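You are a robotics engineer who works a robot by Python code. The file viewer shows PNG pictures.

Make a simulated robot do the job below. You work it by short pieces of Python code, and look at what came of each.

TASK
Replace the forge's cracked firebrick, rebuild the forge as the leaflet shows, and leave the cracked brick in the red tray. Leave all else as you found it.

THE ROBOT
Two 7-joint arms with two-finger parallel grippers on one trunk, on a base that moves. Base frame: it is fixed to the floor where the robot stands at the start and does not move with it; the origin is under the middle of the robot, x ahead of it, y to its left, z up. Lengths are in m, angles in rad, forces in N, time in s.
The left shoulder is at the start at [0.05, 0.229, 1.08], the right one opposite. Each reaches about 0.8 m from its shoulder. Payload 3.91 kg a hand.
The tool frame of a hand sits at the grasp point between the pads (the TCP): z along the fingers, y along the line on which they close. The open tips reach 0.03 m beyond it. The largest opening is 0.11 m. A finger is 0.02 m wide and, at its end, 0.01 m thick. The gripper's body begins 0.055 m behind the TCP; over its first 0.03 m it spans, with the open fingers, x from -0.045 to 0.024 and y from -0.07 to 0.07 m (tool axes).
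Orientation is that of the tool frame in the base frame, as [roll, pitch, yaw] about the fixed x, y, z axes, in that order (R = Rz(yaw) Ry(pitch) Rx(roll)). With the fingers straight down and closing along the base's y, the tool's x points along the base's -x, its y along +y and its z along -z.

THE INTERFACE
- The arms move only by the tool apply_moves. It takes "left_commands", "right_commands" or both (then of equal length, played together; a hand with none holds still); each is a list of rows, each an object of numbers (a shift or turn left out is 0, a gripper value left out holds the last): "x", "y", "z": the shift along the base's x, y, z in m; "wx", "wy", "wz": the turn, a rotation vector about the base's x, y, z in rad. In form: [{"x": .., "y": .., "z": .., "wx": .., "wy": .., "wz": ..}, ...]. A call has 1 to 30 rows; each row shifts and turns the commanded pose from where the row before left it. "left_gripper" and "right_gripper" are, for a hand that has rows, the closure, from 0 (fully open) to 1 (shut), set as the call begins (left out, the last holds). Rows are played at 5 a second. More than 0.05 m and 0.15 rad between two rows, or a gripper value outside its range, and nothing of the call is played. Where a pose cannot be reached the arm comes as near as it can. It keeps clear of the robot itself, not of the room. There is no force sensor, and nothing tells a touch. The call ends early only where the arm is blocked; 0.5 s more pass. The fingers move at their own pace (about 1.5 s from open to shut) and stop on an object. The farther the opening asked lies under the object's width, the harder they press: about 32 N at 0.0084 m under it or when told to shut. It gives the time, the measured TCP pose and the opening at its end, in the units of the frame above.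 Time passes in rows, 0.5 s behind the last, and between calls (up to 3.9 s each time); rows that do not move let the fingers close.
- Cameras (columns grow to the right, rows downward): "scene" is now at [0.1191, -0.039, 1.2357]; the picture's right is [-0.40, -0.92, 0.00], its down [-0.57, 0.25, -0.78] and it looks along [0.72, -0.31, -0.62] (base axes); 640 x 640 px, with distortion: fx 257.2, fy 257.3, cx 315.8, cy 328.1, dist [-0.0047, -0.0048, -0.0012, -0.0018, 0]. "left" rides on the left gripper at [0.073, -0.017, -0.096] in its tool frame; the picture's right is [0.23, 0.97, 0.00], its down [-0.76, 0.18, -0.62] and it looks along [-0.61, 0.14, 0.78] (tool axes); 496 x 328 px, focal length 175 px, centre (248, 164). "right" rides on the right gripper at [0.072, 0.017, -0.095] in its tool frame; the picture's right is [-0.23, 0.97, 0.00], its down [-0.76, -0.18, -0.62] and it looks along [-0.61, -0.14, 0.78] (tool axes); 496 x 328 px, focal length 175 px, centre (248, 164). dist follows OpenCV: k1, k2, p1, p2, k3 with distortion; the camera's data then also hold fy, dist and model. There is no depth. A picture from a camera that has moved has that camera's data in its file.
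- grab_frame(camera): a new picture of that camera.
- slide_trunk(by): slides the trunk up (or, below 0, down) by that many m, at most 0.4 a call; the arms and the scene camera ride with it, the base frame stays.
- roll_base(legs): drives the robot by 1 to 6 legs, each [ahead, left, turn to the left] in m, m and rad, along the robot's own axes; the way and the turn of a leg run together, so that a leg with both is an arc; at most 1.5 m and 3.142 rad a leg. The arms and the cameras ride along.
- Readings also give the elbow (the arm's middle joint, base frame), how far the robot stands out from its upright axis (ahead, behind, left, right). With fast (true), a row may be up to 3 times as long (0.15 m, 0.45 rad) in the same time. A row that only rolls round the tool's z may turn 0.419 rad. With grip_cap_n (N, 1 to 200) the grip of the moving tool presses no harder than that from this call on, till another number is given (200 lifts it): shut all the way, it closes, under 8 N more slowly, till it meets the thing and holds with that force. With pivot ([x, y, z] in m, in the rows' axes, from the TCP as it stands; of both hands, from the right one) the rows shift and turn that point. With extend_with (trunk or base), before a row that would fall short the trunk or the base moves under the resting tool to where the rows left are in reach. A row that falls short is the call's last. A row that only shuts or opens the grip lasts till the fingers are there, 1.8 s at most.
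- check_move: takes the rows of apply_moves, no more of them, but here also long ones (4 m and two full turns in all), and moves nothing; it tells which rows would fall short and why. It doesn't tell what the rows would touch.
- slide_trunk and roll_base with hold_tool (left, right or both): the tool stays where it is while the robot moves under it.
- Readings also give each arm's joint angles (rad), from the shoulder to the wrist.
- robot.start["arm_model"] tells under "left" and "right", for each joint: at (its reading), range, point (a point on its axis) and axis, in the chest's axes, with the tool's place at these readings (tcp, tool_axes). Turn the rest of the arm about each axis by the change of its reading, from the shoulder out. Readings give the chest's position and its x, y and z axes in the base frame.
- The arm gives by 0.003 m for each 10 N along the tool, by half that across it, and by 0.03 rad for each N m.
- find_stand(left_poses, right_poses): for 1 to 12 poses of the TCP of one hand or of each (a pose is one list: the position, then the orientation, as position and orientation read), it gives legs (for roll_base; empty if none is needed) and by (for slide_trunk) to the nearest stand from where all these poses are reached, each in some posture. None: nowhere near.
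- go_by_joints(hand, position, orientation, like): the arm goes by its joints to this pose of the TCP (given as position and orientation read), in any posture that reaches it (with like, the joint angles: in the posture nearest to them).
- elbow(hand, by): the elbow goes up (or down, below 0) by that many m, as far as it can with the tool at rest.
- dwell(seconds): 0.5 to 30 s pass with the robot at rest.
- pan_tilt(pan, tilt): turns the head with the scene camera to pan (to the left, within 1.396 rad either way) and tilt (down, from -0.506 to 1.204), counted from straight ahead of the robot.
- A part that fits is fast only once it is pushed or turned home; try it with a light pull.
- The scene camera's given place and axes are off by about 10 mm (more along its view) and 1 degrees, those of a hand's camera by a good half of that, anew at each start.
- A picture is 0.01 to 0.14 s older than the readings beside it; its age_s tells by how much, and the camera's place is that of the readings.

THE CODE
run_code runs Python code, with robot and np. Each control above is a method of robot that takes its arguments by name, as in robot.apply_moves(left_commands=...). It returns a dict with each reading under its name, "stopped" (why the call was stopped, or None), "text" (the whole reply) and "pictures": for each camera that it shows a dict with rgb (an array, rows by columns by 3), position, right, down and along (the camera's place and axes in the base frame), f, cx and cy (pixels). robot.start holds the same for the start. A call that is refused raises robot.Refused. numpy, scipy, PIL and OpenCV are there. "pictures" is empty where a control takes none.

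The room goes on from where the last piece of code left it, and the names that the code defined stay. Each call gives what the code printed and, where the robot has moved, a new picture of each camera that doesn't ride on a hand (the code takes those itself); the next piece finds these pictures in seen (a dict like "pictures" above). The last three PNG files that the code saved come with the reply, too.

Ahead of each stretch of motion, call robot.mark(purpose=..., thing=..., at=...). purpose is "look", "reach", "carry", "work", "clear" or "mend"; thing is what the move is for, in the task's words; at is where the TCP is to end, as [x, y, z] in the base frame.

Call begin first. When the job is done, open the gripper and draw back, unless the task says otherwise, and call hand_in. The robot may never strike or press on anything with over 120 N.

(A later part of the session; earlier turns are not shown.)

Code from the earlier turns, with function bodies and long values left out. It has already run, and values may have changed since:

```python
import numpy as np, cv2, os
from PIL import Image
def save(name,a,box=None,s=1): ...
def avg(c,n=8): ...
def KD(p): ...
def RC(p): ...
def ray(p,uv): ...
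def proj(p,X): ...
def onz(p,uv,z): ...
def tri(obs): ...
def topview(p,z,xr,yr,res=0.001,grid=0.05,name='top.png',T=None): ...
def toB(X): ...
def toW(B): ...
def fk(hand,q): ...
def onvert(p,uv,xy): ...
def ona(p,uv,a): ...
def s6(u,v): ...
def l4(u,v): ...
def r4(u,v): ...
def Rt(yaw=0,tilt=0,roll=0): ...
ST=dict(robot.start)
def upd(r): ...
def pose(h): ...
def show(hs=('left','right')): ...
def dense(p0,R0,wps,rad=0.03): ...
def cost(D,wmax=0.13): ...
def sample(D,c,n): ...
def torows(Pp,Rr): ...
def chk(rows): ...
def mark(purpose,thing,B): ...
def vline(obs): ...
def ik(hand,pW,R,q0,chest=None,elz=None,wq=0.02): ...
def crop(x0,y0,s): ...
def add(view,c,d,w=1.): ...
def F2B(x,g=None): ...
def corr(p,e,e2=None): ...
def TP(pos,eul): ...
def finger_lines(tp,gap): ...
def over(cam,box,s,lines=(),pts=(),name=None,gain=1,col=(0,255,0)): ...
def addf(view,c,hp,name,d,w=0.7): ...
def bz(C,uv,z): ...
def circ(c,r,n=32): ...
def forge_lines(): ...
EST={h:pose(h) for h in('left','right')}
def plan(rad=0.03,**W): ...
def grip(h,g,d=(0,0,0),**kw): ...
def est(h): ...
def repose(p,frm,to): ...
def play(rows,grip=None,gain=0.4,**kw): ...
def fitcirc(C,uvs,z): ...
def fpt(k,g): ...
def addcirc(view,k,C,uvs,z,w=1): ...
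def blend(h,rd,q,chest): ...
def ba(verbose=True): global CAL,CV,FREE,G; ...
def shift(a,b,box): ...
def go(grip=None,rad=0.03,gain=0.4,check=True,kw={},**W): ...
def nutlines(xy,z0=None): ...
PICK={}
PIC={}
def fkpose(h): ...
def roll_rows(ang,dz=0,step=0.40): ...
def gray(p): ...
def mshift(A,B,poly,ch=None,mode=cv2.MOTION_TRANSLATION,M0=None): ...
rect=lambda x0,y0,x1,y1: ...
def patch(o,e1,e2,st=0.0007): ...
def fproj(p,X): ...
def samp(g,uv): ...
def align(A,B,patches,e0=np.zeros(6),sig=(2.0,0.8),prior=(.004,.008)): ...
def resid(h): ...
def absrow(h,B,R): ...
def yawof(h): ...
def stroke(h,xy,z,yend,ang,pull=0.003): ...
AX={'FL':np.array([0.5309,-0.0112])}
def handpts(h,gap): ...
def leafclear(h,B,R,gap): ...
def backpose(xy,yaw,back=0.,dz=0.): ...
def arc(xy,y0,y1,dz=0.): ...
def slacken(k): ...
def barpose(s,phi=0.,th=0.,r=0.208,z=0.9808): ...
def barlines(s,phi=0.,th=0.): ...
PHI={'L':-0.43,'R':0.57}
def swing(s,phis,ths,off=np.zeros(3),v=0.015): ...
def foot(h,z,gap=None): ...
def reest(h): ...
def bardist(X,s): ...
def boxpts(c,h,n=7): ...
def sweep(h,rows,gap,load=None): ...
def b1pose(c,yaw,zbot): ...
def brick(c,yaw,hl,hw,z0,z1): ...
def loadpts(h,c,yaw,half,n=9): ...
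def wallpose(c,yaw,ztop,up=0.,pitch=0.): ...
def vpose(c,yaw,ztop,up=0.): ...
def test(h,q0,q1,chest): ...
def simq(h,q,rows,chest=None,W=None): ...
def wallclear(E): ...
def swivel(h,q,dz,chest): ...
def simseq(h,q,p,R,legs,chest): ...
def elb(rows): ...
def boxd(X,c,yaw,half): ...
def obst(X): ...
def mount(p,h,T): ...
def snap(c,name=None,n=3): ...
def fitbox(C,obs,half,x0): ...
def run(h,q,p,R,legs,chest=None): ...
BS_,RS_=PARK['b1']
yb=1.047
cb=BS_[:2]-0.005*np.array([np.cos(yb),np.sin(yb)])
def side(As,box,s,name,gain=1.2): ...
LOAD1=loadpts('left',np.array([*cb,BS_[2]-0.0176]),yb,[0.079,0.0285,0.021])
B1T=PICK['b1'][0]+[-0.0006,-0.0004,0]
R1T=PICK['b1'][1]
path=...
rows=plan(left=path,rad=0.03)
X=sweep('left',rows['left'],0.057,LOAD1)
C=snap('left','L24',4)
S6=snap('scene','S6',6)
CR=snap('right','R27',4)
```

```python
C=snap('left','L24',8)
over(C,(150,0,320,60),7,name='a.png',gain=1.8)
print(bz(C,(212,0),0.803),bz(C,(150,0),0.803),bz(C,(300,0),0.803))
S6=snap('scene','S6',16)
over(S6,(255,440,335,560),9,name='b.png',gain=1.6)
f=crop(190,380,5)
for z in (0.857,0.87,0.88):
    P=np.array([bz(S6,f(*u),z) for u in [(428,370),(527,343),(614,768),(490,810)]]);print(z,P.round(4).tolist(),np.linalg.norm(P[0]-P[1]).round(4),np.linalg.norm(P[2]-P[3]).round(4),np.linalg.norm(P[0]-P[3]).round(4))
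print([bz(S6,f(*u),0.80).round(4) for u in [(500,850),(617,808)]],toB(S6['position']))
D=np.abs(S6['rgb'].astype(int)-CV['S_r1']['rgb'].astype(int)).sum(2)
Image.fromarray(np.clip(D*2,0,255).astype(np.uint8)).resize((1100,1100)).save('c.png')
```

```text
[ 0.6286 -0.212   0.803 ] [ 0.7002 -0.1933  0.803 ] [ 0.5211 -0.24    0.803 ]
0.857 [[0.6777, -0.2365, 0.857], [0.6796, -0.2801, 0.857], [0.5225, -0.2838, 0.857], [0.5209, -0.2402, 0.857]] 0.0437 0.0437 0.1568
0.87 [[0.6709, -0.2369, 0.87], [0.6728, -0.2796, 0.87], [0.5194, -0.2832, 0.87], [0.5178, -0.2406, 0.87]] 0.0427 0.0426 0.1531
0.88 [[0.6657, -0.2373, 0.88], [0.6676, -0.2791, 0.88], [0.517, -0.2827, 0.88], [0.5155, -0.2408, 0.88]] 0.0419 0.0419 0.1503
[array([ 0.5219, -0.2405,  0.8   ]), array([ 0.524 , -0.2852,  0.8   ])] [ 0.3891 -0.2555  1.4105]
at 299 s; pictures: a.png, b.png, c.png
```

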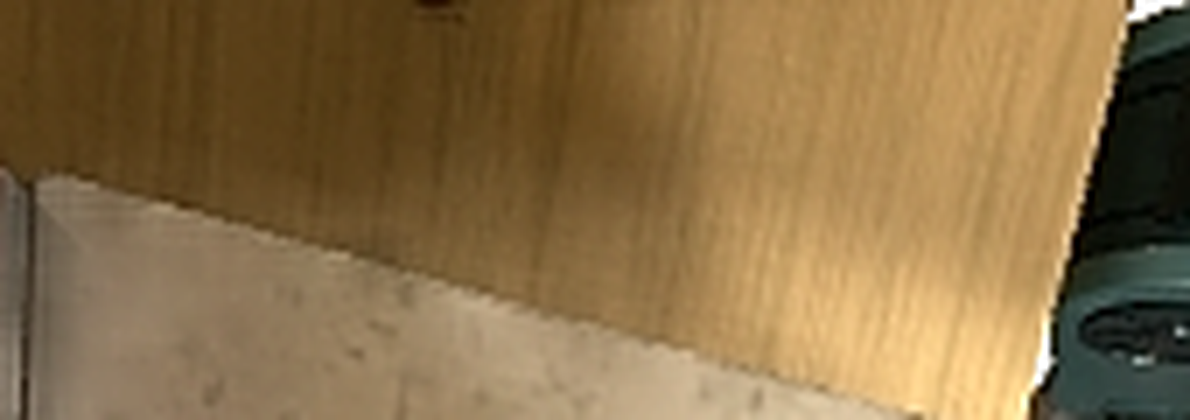

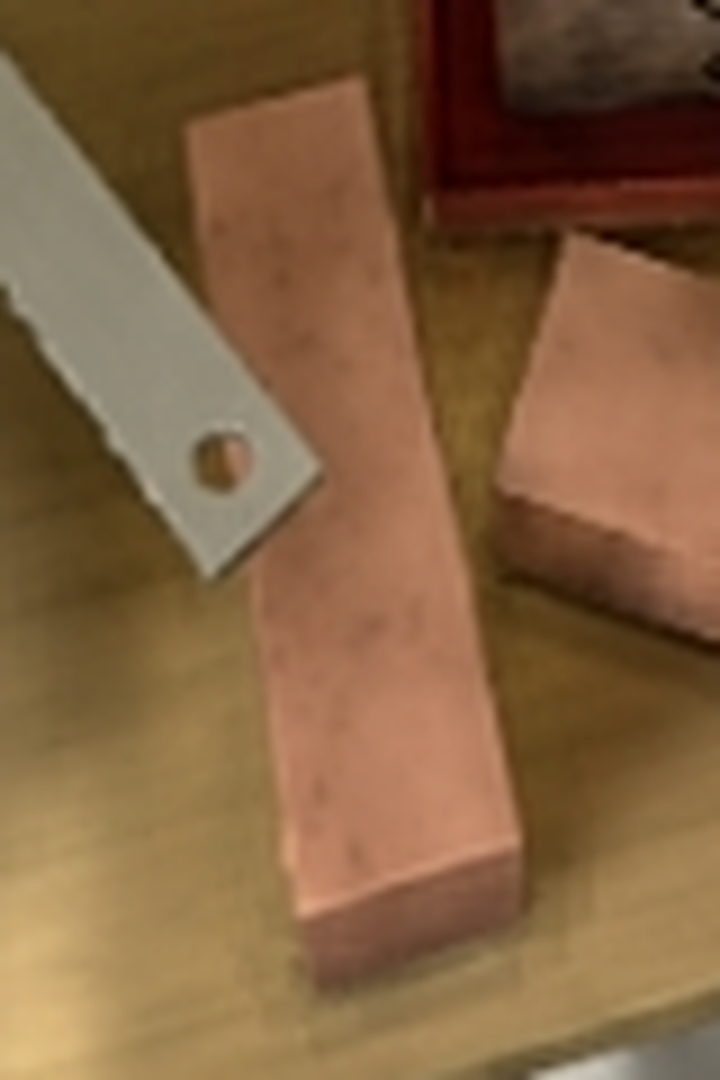

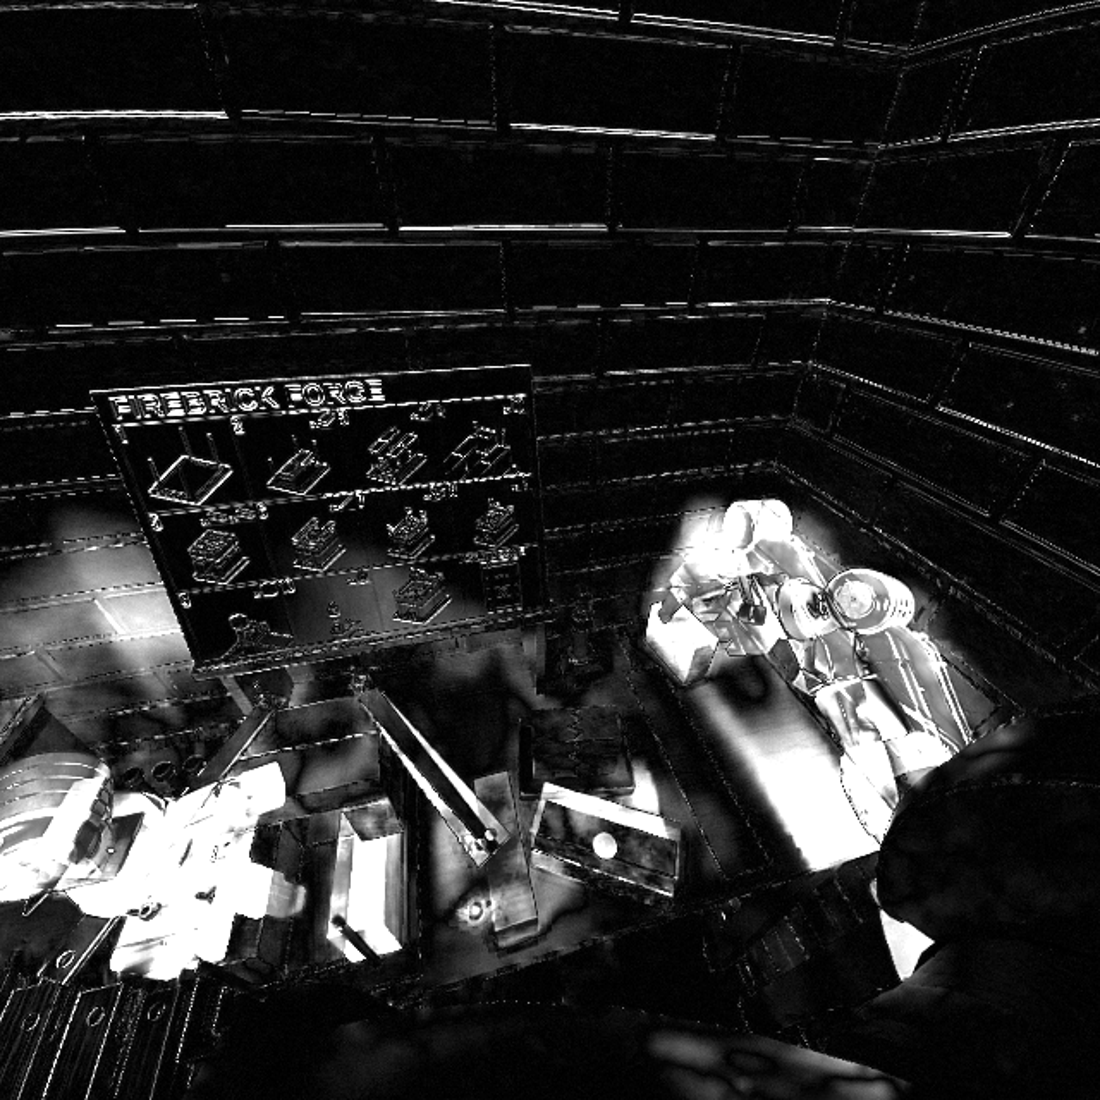

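```python
over(C,(250,0,496,280),4,name='a.png',gain=1.0)
f=crop(190,380,5)
for nm,Sx,uv in (('before',CV['S_r1'],[(537,530),(480,590),(478,525)]),('after',S6,[(505,563),(443,623),(449,555)])):
    P=np.array([bz(Sx,f(*u),0.9553) for u in uv]);d=P[2,:2]-AX['BR'];d0=AX['FR']-AX['BR']
    print(nm,P.round(4).tolist(),'phi',np.arctan2(-d[1],-d[0])-np.arctan2(-d0[1],-d0[0]),np.linalg.norm(d))
# yellow blobs in the scene picture
hsv=cv2.cvtColor(S6['rgb'],cv2.COLOR_RGB2HSV).astype(int)
m=((hsv[...,0]>14)&(hsv[...,0]<28)&(hsv[...,1]>200)&(hsv[...,2]>60)).astype(np.uint8)
n,lab,st,ce=cv2.connectedComponentsWithStats(m)
print([(tuple(ce[i].round().astype(int).tolist()),int(st[i,4])) for i in range(1,n) if st[i,4]>=2])
over(S6,(100,440,270,610),6.5,name='b.png',gain=2.2)
```

```text
before [[0.5662, -0.2684, 0.9553], [0.5532, -0.248, 0.9553], [0.5721, -0.25, 0.9553]] phi 0.5699756461621996 0.24085730937459074
after [[0.5587, -0.2568, 0.9553], [0.5465, -0.2356, 0.9553], [0.5651, -0.2398, 0.9553]] phi 0.518568065396473 0.24141844878879756
[((282, 254), 2), ((339, 349), 58), ((208, 392), 2), ((208, 396), 9), ((212, 396), 2), ((147, 399), 3), ((209, 400), 3), ((152, 402), 5), ((151, 406), 10), ((155, 409), 16), ((188, 482), 190), ((182, 497), 26), ((191, 497), 4), ((181, 524), 248), ((190, 504), 2), ((190, 510), 2), ((187, 522), 4), ((187, 526), 2), ((180, 544), 9), ((176, 552), 2), ((195, 559), 11), ((187, 561), 7), ((176, 564), 20), ((53, 595), 6)]
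at 299 s; pictures: a.png, b.png
```

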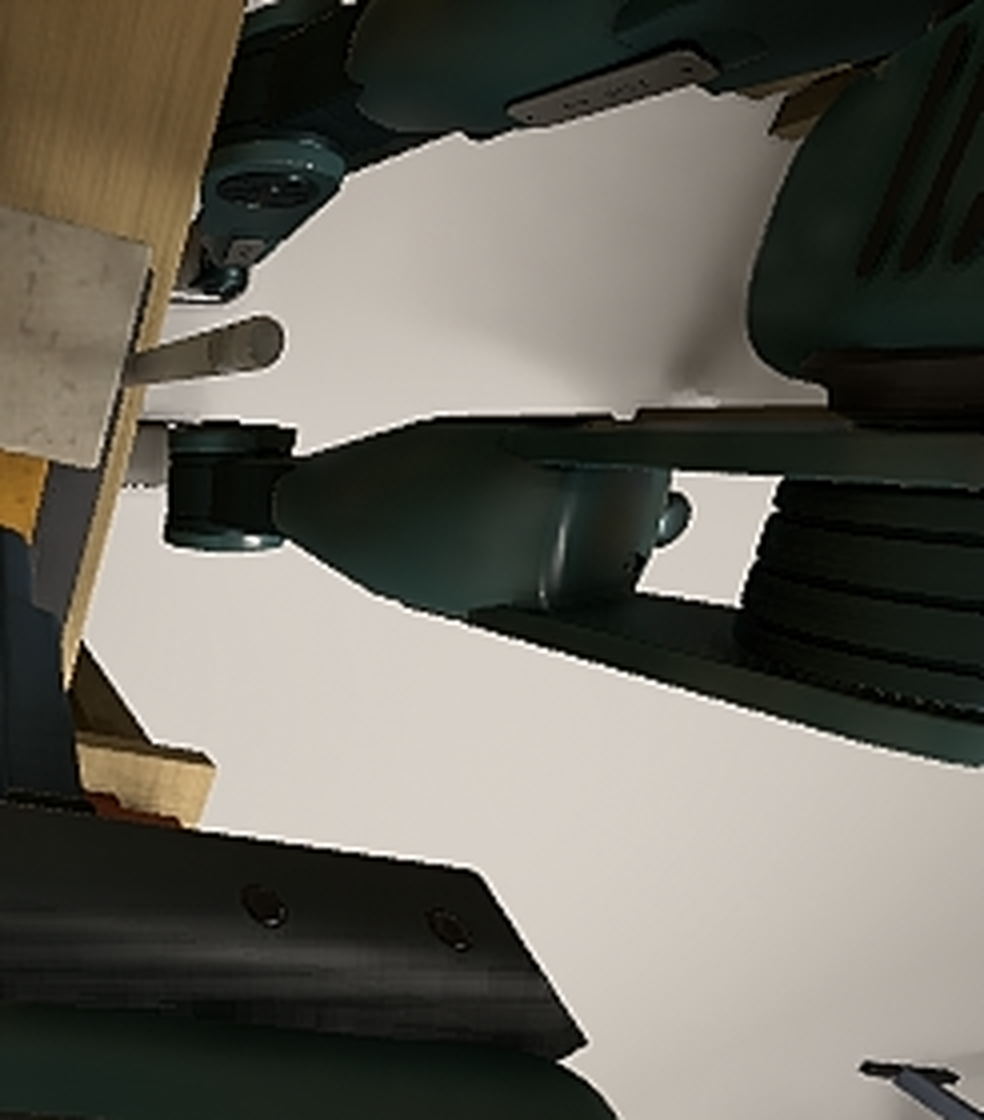

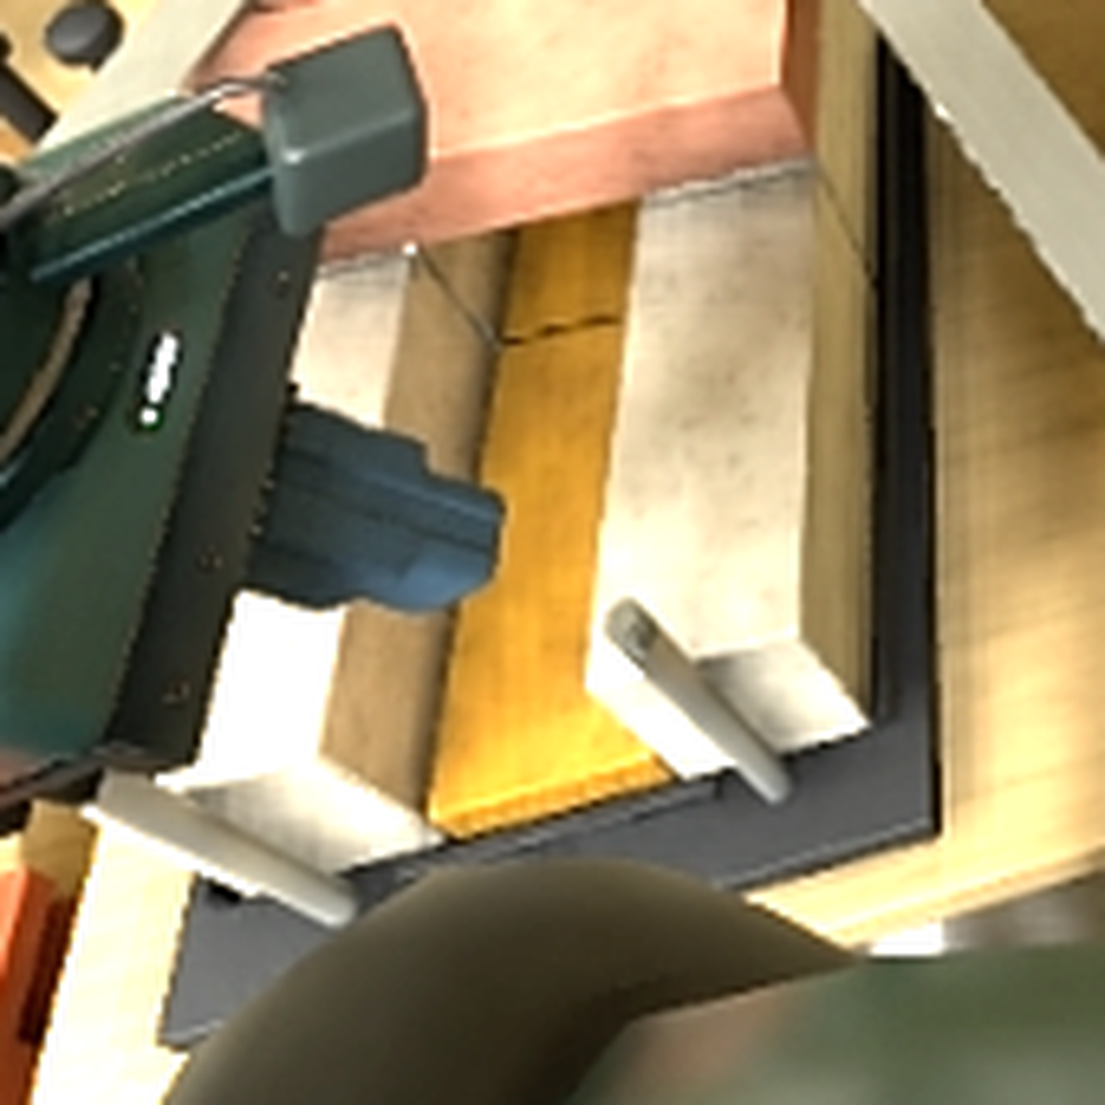

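```python
PHI['R']=0.5186
def barxy(s,phi,r,n):
    d=AX['F'+s]-AX['B'+s];a=np.arctan2(-d[1],-d[0])+phi
    return AX['B'+s]-r*np.array([np.cos(a),np.sin(a)])+n*np.array([-np.sin(a),np.cos(a)])
P0_=barxy('R',PHI['R'],0.20,0.040);print(P0_)
path=[(est('left')+[0,-0.003,0.055],Rt(1.5,-0.3),0.035),(np.array([0.575,-0.13,1.05]),Rt(0.9,-0.2)),(np.array([*P0_,1.04]),Rt(0.3,-0.1))]
rows=plan(left=path,rad=0.03);X=sweep('left',rows['left'],0.0);print({k:round(float(v),4) for k,v in obst(X).items()})
mark('mend','right clamp bar',[*P0_,0.972])
go(left=path,gain=0.4)
C=snap('left','L25',5)
over(C,(0,0,496,260),3,name='a.png',gain=1.4)
```

```text
[ 0.5809 -0.1844]
{'burner': 0.2828, 'cracked': 0.1899, 'barR': 0.0557, 'barL': 0.0656, 'leaf': 0.1618, 'rodFR': 0.0394, 'rodFL': 0.0329, 'roof': 0.0554, 'stack': 0.1729, 'zmin': 0.9269}
left n 13  |J6| max 1.41 end [0.556 0.116 1.271] q [ 1.62  0.3  -1.72  1.97 -1.48  1.41 -1.36]
  left read-est mm [-0.1  0.9  0.5] mrad [ 2. -4.  4.] | fk-est [-0.8  0.1 -0. ] [ 0. -5.  2.] gap 0.0
at 302 s; pictures: scene, a.png
```

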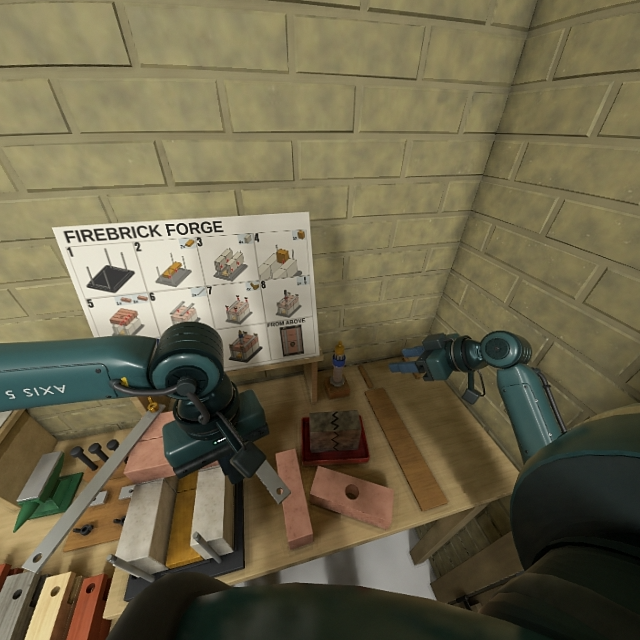

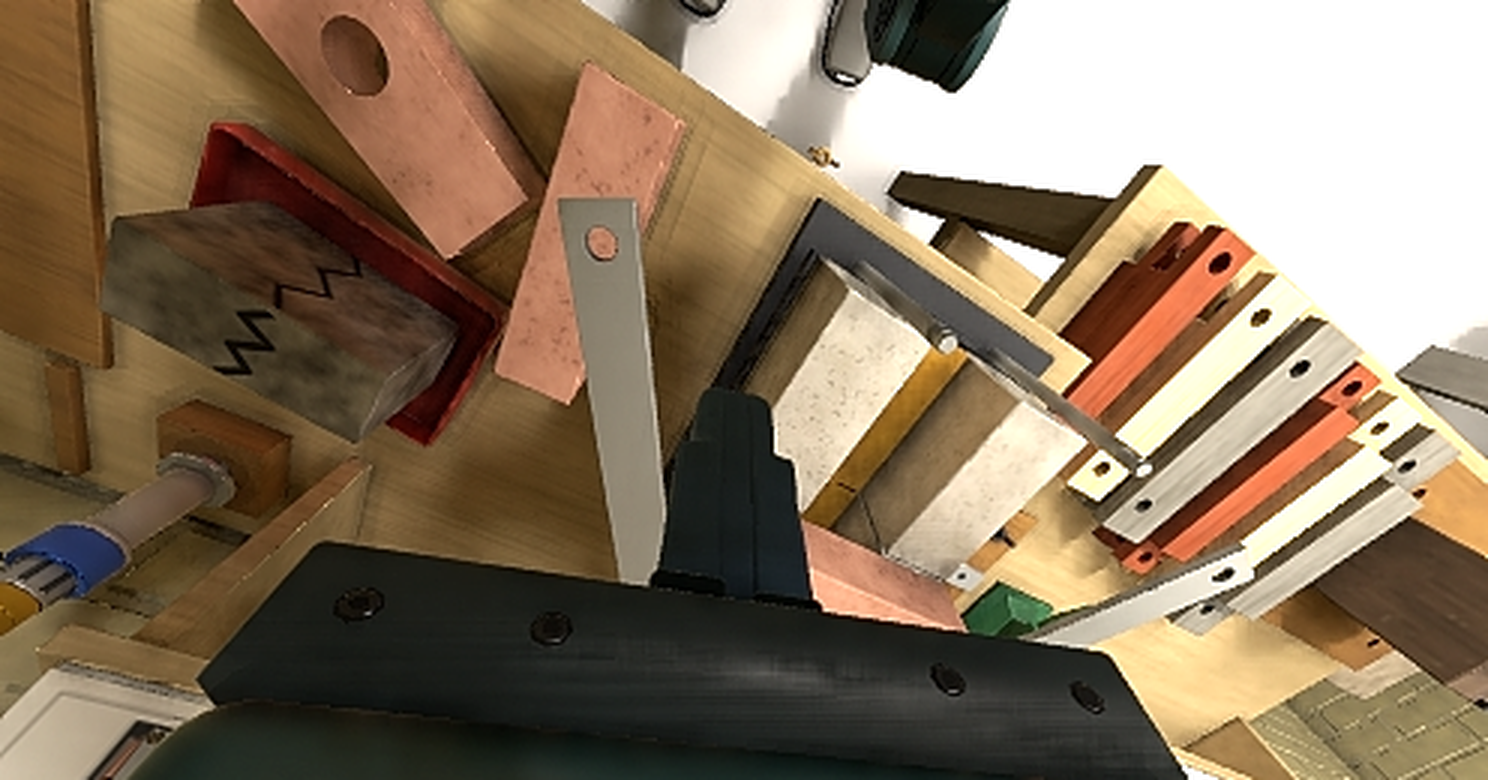

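```python
C=snap('left','L25',12)
over(C,(245,25,305,75),16,name='a.png',gain=1.0)
uv=(274.3,52.3)
for z in (0.0,0.01,0.3,0.5,0.8): print(z,bz(C,uv,z).round(3))
print(toB(C['position']))
over(C,(150,30,260,150),8,name='b.png',gain=1.5,pts=[[0.63,-0.222,0.81],[0.555,-0.222,0.81]])
print(robot.start['text'] if 'text' in robot.start else '')
print({k:v for k,v in ST.items()})
```

```text
3.141]
right_finger_gap: 0.1101
right_joint angles: [-0.089, 1.932, 0.236, 2.063, 1.953, -1.52, 0.541]
right_elbow: [0.0824, -0.5165, 1.1914]
trunk travel left (down, up): [-0.3, 0.203]
robot x, y, heading: [0.0027, 0.0027, -0.0]
stands out: [0.524, 0.295, 0.359, 0.589]
chest position: [0.0001, 0.0007, 1.0791]
chest axes: [[1.0, 0.0, 0.0], [0.0, 1.0, 0.0], [0.0, 0.0, 1.0]]
head pan, tilt: [-0.41, 0.668]
{'stopped': None, 'text': 'clock: 0.0\nleft_position: [0.4781, 0.0412, 1.0698]\nleft_orientation: [-3.141, 0.001, -3.139]\nleft_finger_gap: 0.1098\nleft_joint angles: [1.862, 0.272, -1.412, 1.349, -1.339, 1.857, -2.005]\nleft_elbow: [0.3399, 0.2943, 1.1663]\nright_position: [0.3458, -0.3794, 0.9948]\nright_orientation: [3.141, 0.001, 3.141]\nright_finger_gap: 0.1101\nright_joint angles: [-0.089, 1.932, 0.236, 2.063, 1.953, -1.52, 0.541]\nright_elbow: [0.0824, -0.5165, 1.1914]\ntrunk travel left (down, up): [-0.3, 0.203]\nrobot x, y, heading: [0.0027, 0.0027, -0.0]\nstands out: [0.524, 0.295, 0.359, 0.589]\nchest position: [0.0001, 0.0007, 1.0791]\nchest axes: [[1.0, 0.0, 0.0], [0.0, 1.0, 0.0], [0.0, 0.0, 1.0]]\nhead pan, tilt: [-0.41, 0.668]', 'clock': 302.2, 'left_position': [0.5409, -0.2802, 1.0405], 'left_orientation': [3.141, -0.096, -3.01], 'left_finger_gap': 0.0, 'left_joint angles': [1.628, 0.298, -1.717, 1.974, -1.477, 1.408, -1.354], 'left_elbow': [0.5673, 0.0206, 1.2741], 'right_position':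 [0.6426, -0.6797, 1.0], 'right_orientation': [3.135, 0.899, -2.723], 'right_finger_gap': 0.0549, 'right_joint angles': [-0.108, 0.457, 0.555, 2.005, 1.07, -1.368, -0.611], 'right_elbow': [0.2553, -0.6585, 0.9851], 'trunk travel left (down, up)': [-0.478, 0.025], 'robot x, y, heading': [0.2177, -0.2818, -0.002], 'stands out': [0.469, 0.295, 0.356, 0.512], 'chest position': [0.2161, -0.2827, 1.256], 'chest axes': [[1.0, -0.0005, 0.0], [0.0005, 1.0, 0.0], [0.0, 0.0, 1.0]], 'head pan, tilt': [-0.41, 0.668], 'pictures': {'scene': {'position': array([ 0.1191, -0.039 ,  1.2357]), 'right': array([-0.3987, -0.9171,  0.    ]), 'down': array([-0.5689,  0.2473, -0.7843]), 'along': array([ 0.7193, -0.3127, -0.6203]), 'f': 257.2, 'cx': 315.8, 'cy': 328.1, 'fy': 257.3, 'dist': array([-0.0047, -0.0048, -0.0012, -0.0018,  0.    ]), 'model': 'radial', 'age_s': 0.048, 'rgb': array([[[153, 145, 109],
        [155, 148, 111],
        [156, 148, 112],
        ...,
        [123, 114,  80],
        [124, 115,  82],
        [125, 116,  83]],

       [[152, 144, 109],
        [155, 148, 112],
        [156, 148, 113],
        ...,
        [126, 117,  82],
        [126, 117,  83],
        [125, 117,  83]],

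       [[154, 147, 112],
        [156, 148, 113],
        [155, 147, 113],
        ...,
        [126, 118,  82],
        [126, 118,  83],
        [128, 120,  86]],

       ...,

       [[173, 171, 162],
        [174, 172, 164],
        [179, 177, 169],
        ...,
        [ 29,  35,  32],
        [ 30,  36,  33],
        [ 31,  37,  34]],

       [[174, 173, 164],
        [176, 175, 167],
        [179, 178, 170],
        ...,
        [ 31,  37,  33],
        [ 31,  38,  34],
        [ 31,  37,  33]],

       [[197, 196, 186],
        [196, 194, 186],
        [195, 193, 185],
        ...,
        [ 32,  38,  34],
        [ 32,  38,  34],
        [ 31,  37,  33]]], shape=(640, 640, 3), dtype=uint8)}, 'right': {'position': array([ 0.2737, -0.3612,  1.0892]), 'right': array([0.226 , 0.9741, 0.0012]), 'down': array([ 0.7628, -0.1778,  0.6217]), 'along': array([ 0.6058, -0.1397, -0.7833]), 'f': 175.3, 'cx': 248.0, 'cy': 164.0, 'age_s': 0.053, 'rgb': array([[[ 56,  46,  27],
        [ 62,  52,  33],
        [ 65,  54,  35],
        ...,
        [245, 233, 217],
        [244, 233, 217],
        [246, 235, 219]],

       [[ 31,  21,   6],
        [ 39,  29,  13],
        [ 40,  29,  13],
        ...,
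        [244, 234, 217],
        [244, 235, 217],
        [244, 234, 217]],

       [[ 15,   5,   0],
        [ 22,  11,   0],
        [ 22,  11,   0],
        ...,
        [244, 234, 217],
        [242, 234, 215],
        [243, 235, 216]],

       ...,

       [[152, 134,  94],
        [153, 135,  95],
        [152, 135,  94],
        ...,
        [200, 181, 129],
        [202, 182, 130],
        [199, 180, 127]],

       [[152, 134,  92],
        [152, 134,  93],
        [153, 135,  94],
        ...,
        [201, 183, 130],
        [202, 183, 131],
        [204, 186, 133]],

       [[153, 134,  92],
        [151, 133,  91],
        [152, 134,  93],
        ...,
        [197, 179, 127],
        [200, 181, 129],
        [203, 184, 131]]], shape=(328, 496, 3), dtype=uint8)}, 'left': {'position': array([0.4066, 0.0247, 1.1647]), 'right': array([-0.2283,  0.9736, -0.002 ]), 'down': array([0.7615, 0.1799, 0.6227]), 'along': array([ 0.6067,  0.1406, -0.7825]), 'f': 175.3, 'cx': 248.0, 'cy': 164.0, 'age_s': 0.048, 'rgb': array([[[159, 132,  90],
        [161, 133,  91],
        [161, 133,  91],
        ...,
        [193, 188, 178],
        [192, 187, 177],
        [192, 187, 178]],

       [[158, 132,  90],
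        [158, 132,  89],
        [158, 132,  88],
        ...,
        [191, 185, 176],
        [192, 187, 178],
        [192, 185, 177]],

       [[160, 134,  92],
        [159, 133,  90],
        [158, 132,  89],
        ...,
        [193, 186, 177],
        [193, 186, 178],
        [193, 186, 178]],

       ...,

       [[ 43,  65,  62],
        [ 43,  64,  61],
        [ 44,  65,  62],
        ...,
        [132, 120,  84],
        [136, 124,  86],
        [139, 128,  89]],

       [[ 44,  66,  62],
        [ 45,  66,  62],
        [ 44,  65,  61],
        ...,
        [141, 127,  90],
        [142, 128,  89],
        [132, 119,  79]],

       [[ 43,  65,  61],
        [ 44,  65,  61],
        [ 44,  65,  61],
        ...,
        [156, 141, 103],
        [162, 147, 106],
        [182, 166, 123]]], shape=(328, 496, 3), dtype=uint8)}}, 'arm_model': {'left': {'at': [1.86244, 0.2714, -1.41215, 1.35001, -1.33884, 1.8572, -2.00591], 'range': [[-1.15192, 2.96706], [-0.40143, 2.56563], [-2.56563, 2.56563], [0.03491, 2.51327], [-2.86234, 2.86234], [-2.00713, 2.00713], [-3.00197, 3.00197]], 'point': [[0.05, 0.1646, 0.0], [0.05, 0.229, 0.0], [0.1358, 0.2539, 0.0258], [0.3402, 0.2931, 0.0904], [0.3962, 0.219, 0.122], [0.4789, 0.0416, 0.1796], [0.4789, 0.0416, 0.1246]], 'axis': [[0.0, -1.0, 0.0], [-0.2875, 0.0, 0.9578], [-0.9227, -0.2681, -0.277], [0.3245, -0.1522, -0.9336], [-0.4052, 0.8695, -0.2826], [0.9064, 0.4224, 0.0], [0.0, 0.0001, 1.0]], 'slides': [False, False, False, False, False, False, False], 'tcp': [0.4789, 0.0416, -0.0104], 'tool_axes': [[-1.0, -0.001, 0.0], [-0.001, 1.0, -0.0001], [0.0, -0.0001, -1.0]]}, 'right': {'at': [-0.08866, 1.93243, 0.23544, 2.06228, 1.95285, -1.52018, 0.5407], 'range': [[-1.15192, 2.96706], [-0.40143, 2.56563], [-2.56563, 2.56563], [0.03491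, 2.51327], [-2.86234, 2.86234], [-2.00713, 2.00713], [-3.00197, 3.00197]], 'point': [[0.05, -0.1646, 0.0], [0.05, -0.229, 0.0], [0.0529, -0.316, 0.0328], [0.0795, -0.5173, 0.1119], [0.1715, -0.4837, 0.1145], [0.3462, -0.3788, 0.1041], [0.3462, -0.3788, 0.0491]], 'axis': [[0.0, -1.0, 0.0], [-0.9961, 0.0, 0.0886], [0.0313, -0.9353, 0.3524], [-0.1518, 0.3441, 0.9266], [0.8562, 0.5141, -0.0506], [0.5148, -0.8573, 0.0004], [0.0002, -0.0003, -1.0]], 'slides': [False, False, False, False, False, False, False], 'tcp': [0.3463, -0.3788, -0.0859], 'tool_axes': [[-1.0, -0.0001, -0.0002], [-0.0001, 1.0, -0.0003], [0.0002, -0.0003, -1.0]]}}, "left joints allow a turn about the tool's z of": [1.571, -5.236], "right joints allow a turn about the tool's z of": [3.491, -2.618], 'right hand out of reach, approached as far as the arm can': 'row 1', 'stopped in row 9 (right hand)': 'the arm was blocked; the commanded pose is now the measured one', 'stopped in row 3 (right hand)': 'the arm was blocked; the commanded pose is now the measured one', 'stopped in row 5 (right hand)': 'the arm was blocked; the commanded pose is now the measured one'}
at 302 s; pictures: a.png, b.png
```

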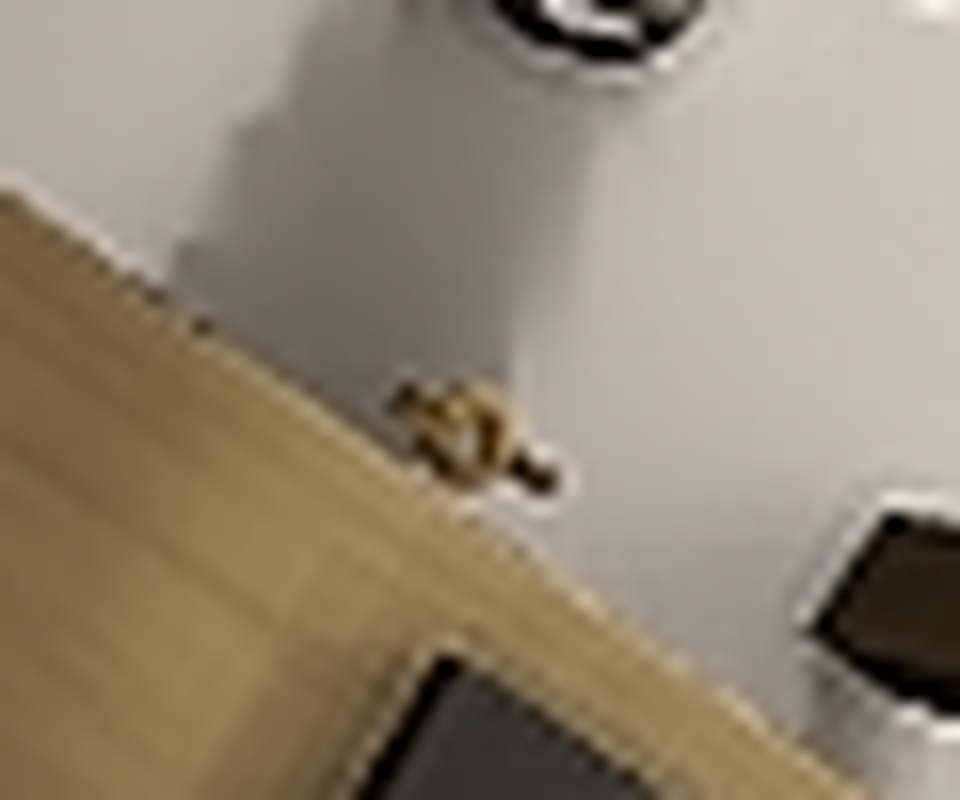

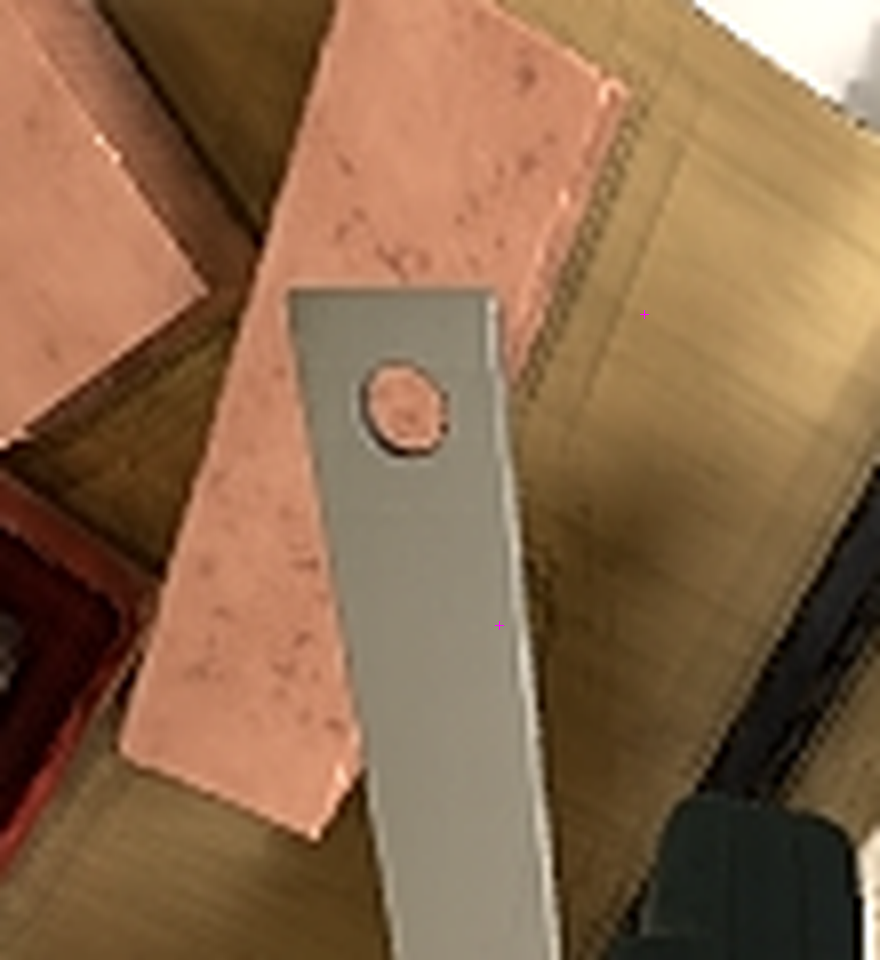

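```python
for z in (0.0,0.01,0.3,0.5,0.8):
    f=crop(245,25,16);a_,b_=bz(C,f(392,395),z),bz(C,f(555,487),z);print(z,bz(C,f(465,437),z).round(3),np.linalg.norm(a_-b_).round(4))
print('cam',toB(C['position']))
f=crop(110,0,4)
for z in (0.81,0.82):a_,b_=bz(CV['R21'],f(137,98),z),bz(CV['R21'],f(230,60),z);print(a_,b_,np.linalg.norm(a_-b_))
print('feet',[bz(C,u,0.02).round(3) for u in [(281,28),(233,5)]],'leg of left table',bz(C,(298,62),0.0).round(3))
over(C,(200,0,420,130),6,name='a.png',gain=0.95)
over(CV['L24'],(280,40,400,200),7,name='b.png',gain=0.95,pts=[bz(C,crop(245,25,16)(465,437),0.005)])
```

```text
0.0 [ 0.442 -0.06   0.   ] 0.0648
0.01 [ 0.442 -0.062  0.01 ] 0.0642
0.3 [ 0.462 -0.101  0.3  ] 0.0479
0.5 [ 0.476 -0.129  0.5  ] 0.0366
0.8 [ 0.497 -0.17   0.8  ] 0.0196
cam [ 0.5213 -0.2183  1.1469]
[ 0.5607 -0.2437  0.81  ] [ 0.5587 -0.2049  0.81  ] 0.038894807847984846
[ 0.5582 -0.2392  0.82  ] [ 0.5562 -0.2015  0.82  ] 0.03768726958846576
feet [array([ 0.339, -0.092,  0.02 ]), array([ 0.384, -0.345,  0.02 ])] leg of left table [0.411 0.085 0.   ]
at 302 s; pictures: a.png, b.png
```

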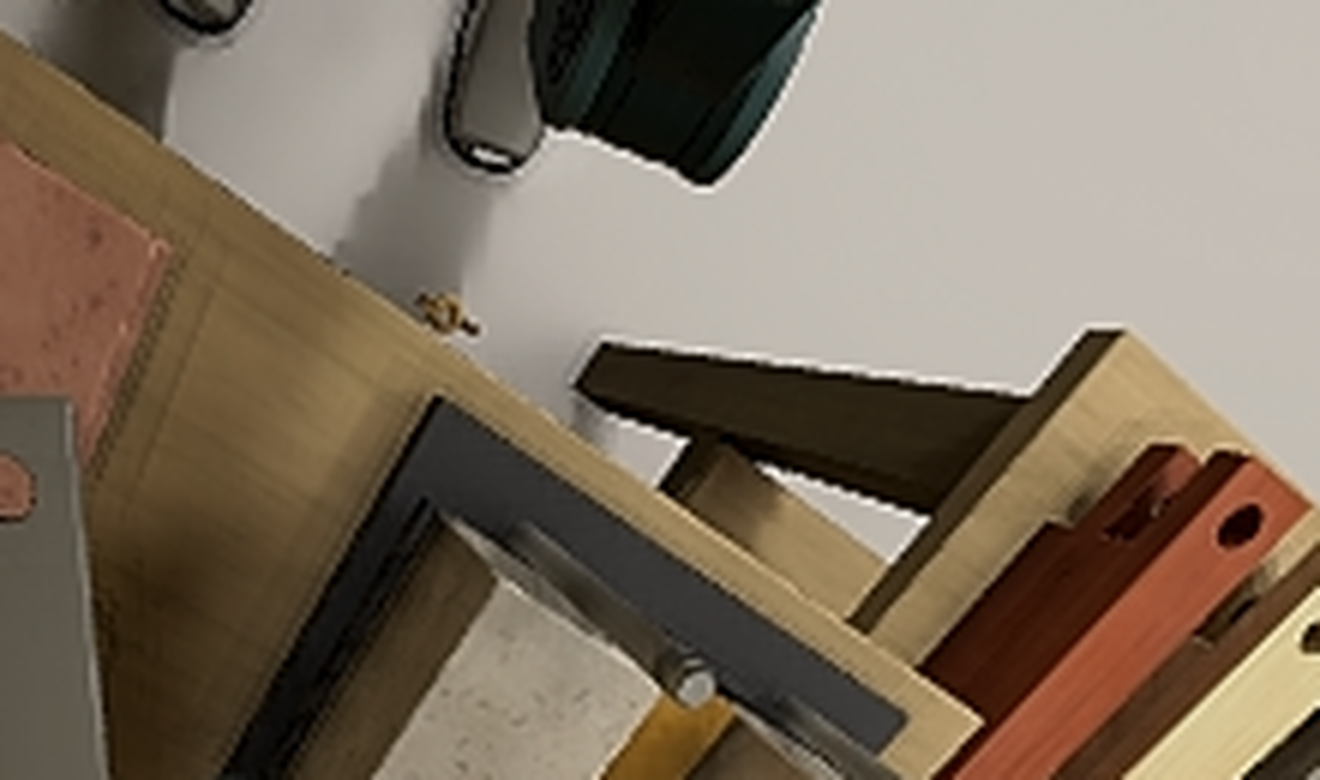

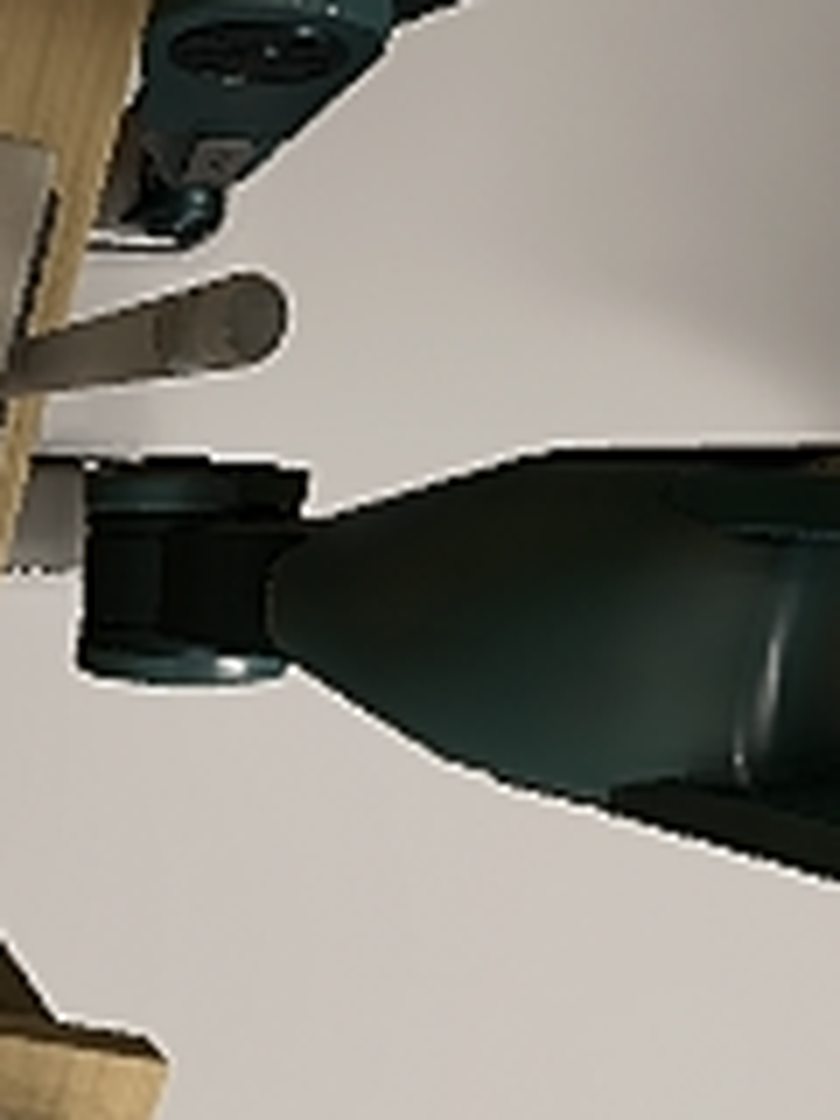

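```python
for k in ('pictures','arm_model','text'): ST.pop(k,None)
NUV=crop(245,25,16)(465,437)
print(ST['head pan, tilt'],[ (z,proj(S6,toW(bz(C,NUV,z)))[0].round(1)) for z in (0,0.25,0.5)])
mark('look','front right wing nut',est('left'))
r=upd(robot.pan_tilt(pan=0.15,tilt=1.2))
S7=snap('scene','S7',6);print(toB(S7['position']),ST['head pan, tilt'])
over(S7,(0,0,640,640),1.7,name='a.png',gain=1.2,pts=[bz(C,NUV,z) for z in (0,0.25,0.5)])
```

```text
[-0.41, 0.668] [(0, array([254.9, 653.7])), (0.25, array([254.3, 640.1])), (0.5, array([253.5, 620.2]))]
[ 0.3487 -0.2119  1.3656] [0.148, 1.197]
at 304 s; pictures: scene, a.png
```

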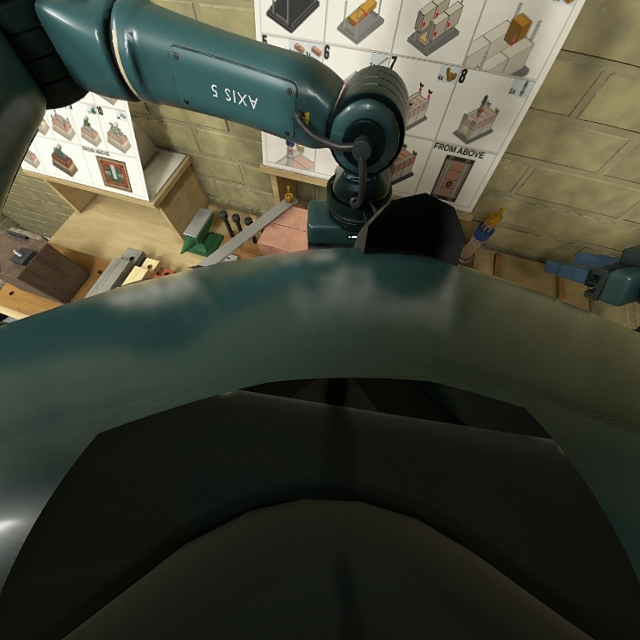

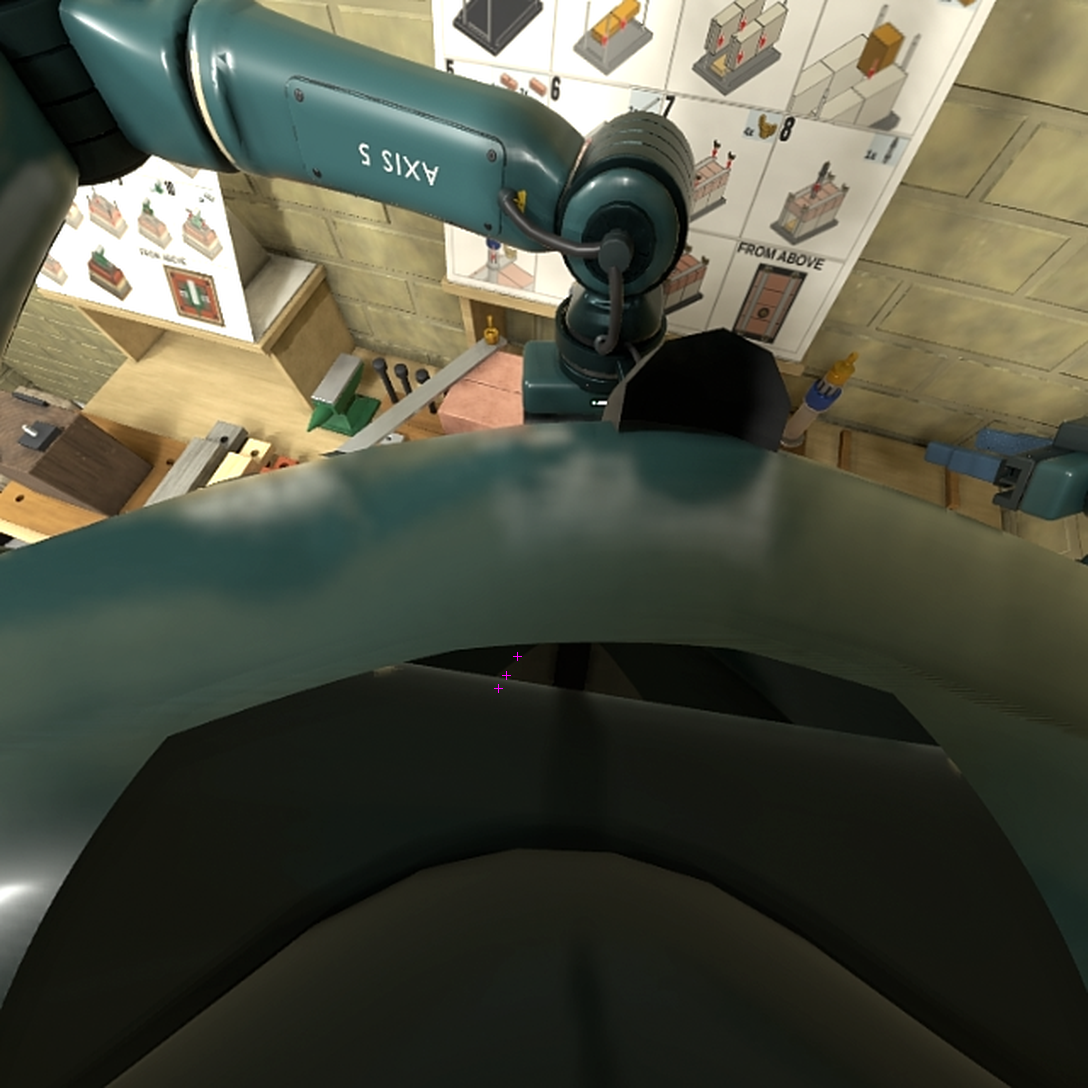

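```python
r=upd(robot.pan_tilt(pan=-0.41,tilt=0.668))
C2=snap('left','L26',12)
side([C,C2],(245,25,305,75),12,'a.png',gain=1.0)
print(ST['trunk travel left (down, up)'],ST['stands out'])
print(robot.find_stand(left_poses=[[*toW([0.476,-0.129,0.52]),*Rt(0,0).as_euler('xyz')]])['text'])
print(robot.find_stand(left_poses=[[*toW([0.442,-0.06,0.033]),*Rt(0,0).as_euler('xyz')]])['text'])
```

```text
[-0.478, 0.025] [0.469, 0.295, 0.356, 0.512]
legs: [[-0.075, 0.0, 0.0]]
by: -0.2
legs: None
by: None
at 305 s; pictures: scene, a.png
```

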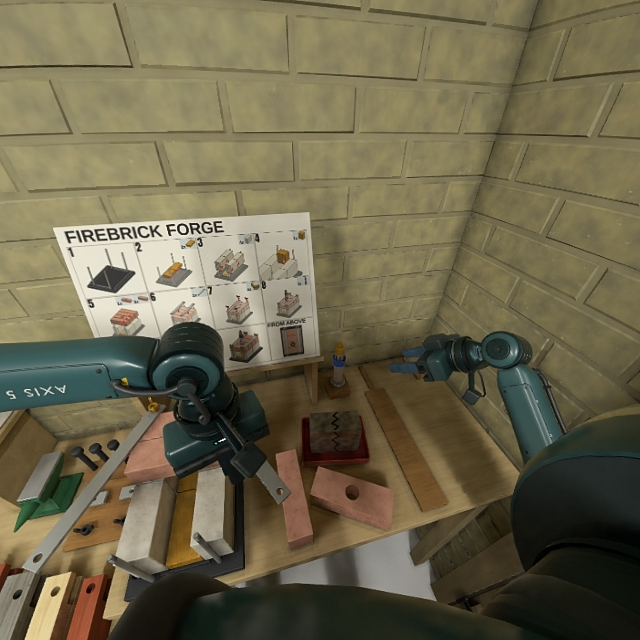

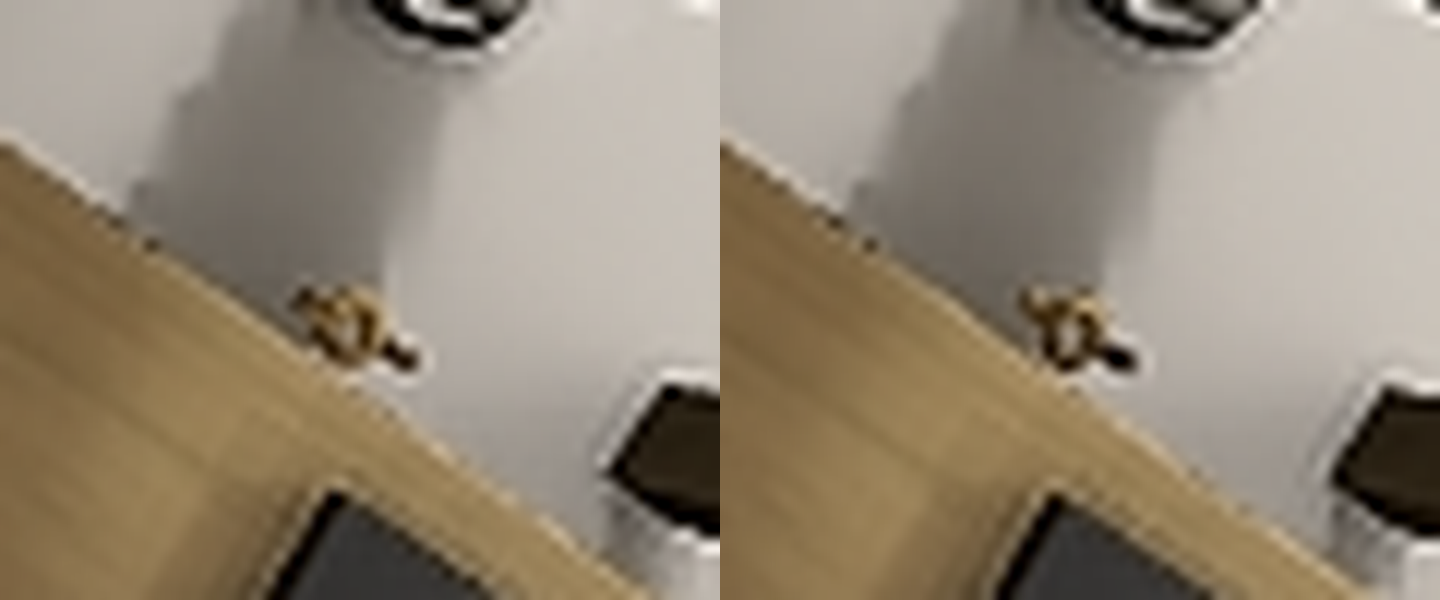

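```python
LK=np.array([0.525,-0.10,1.045])
mark('look','front right wing nut',LK)
go(left=[(LK,Rt(0.1,-0.35))],gain=0.5)
C3=snap('left','L27',12)
over(C3,(100,0,400,200),4,name='a.png',gain=1.0,pts=[bz(C2,NUV,z) for z in (0,0.25,0.5)])
```

```text
left n 5  |J6| max 1.50 end [0.508 0.194 1.26 ] q [ 1.59  0.59 -1.7   2.13 -1.28  1.5  -1.71]
  left read-est mm [-0.7  0.3  0.2] mrad [-5.  4. -0.] | fk-est [0.  0.2 0.5] [-4.  4.  0.] gap 0.0
at 306 s; pictures: scene, a.png
```

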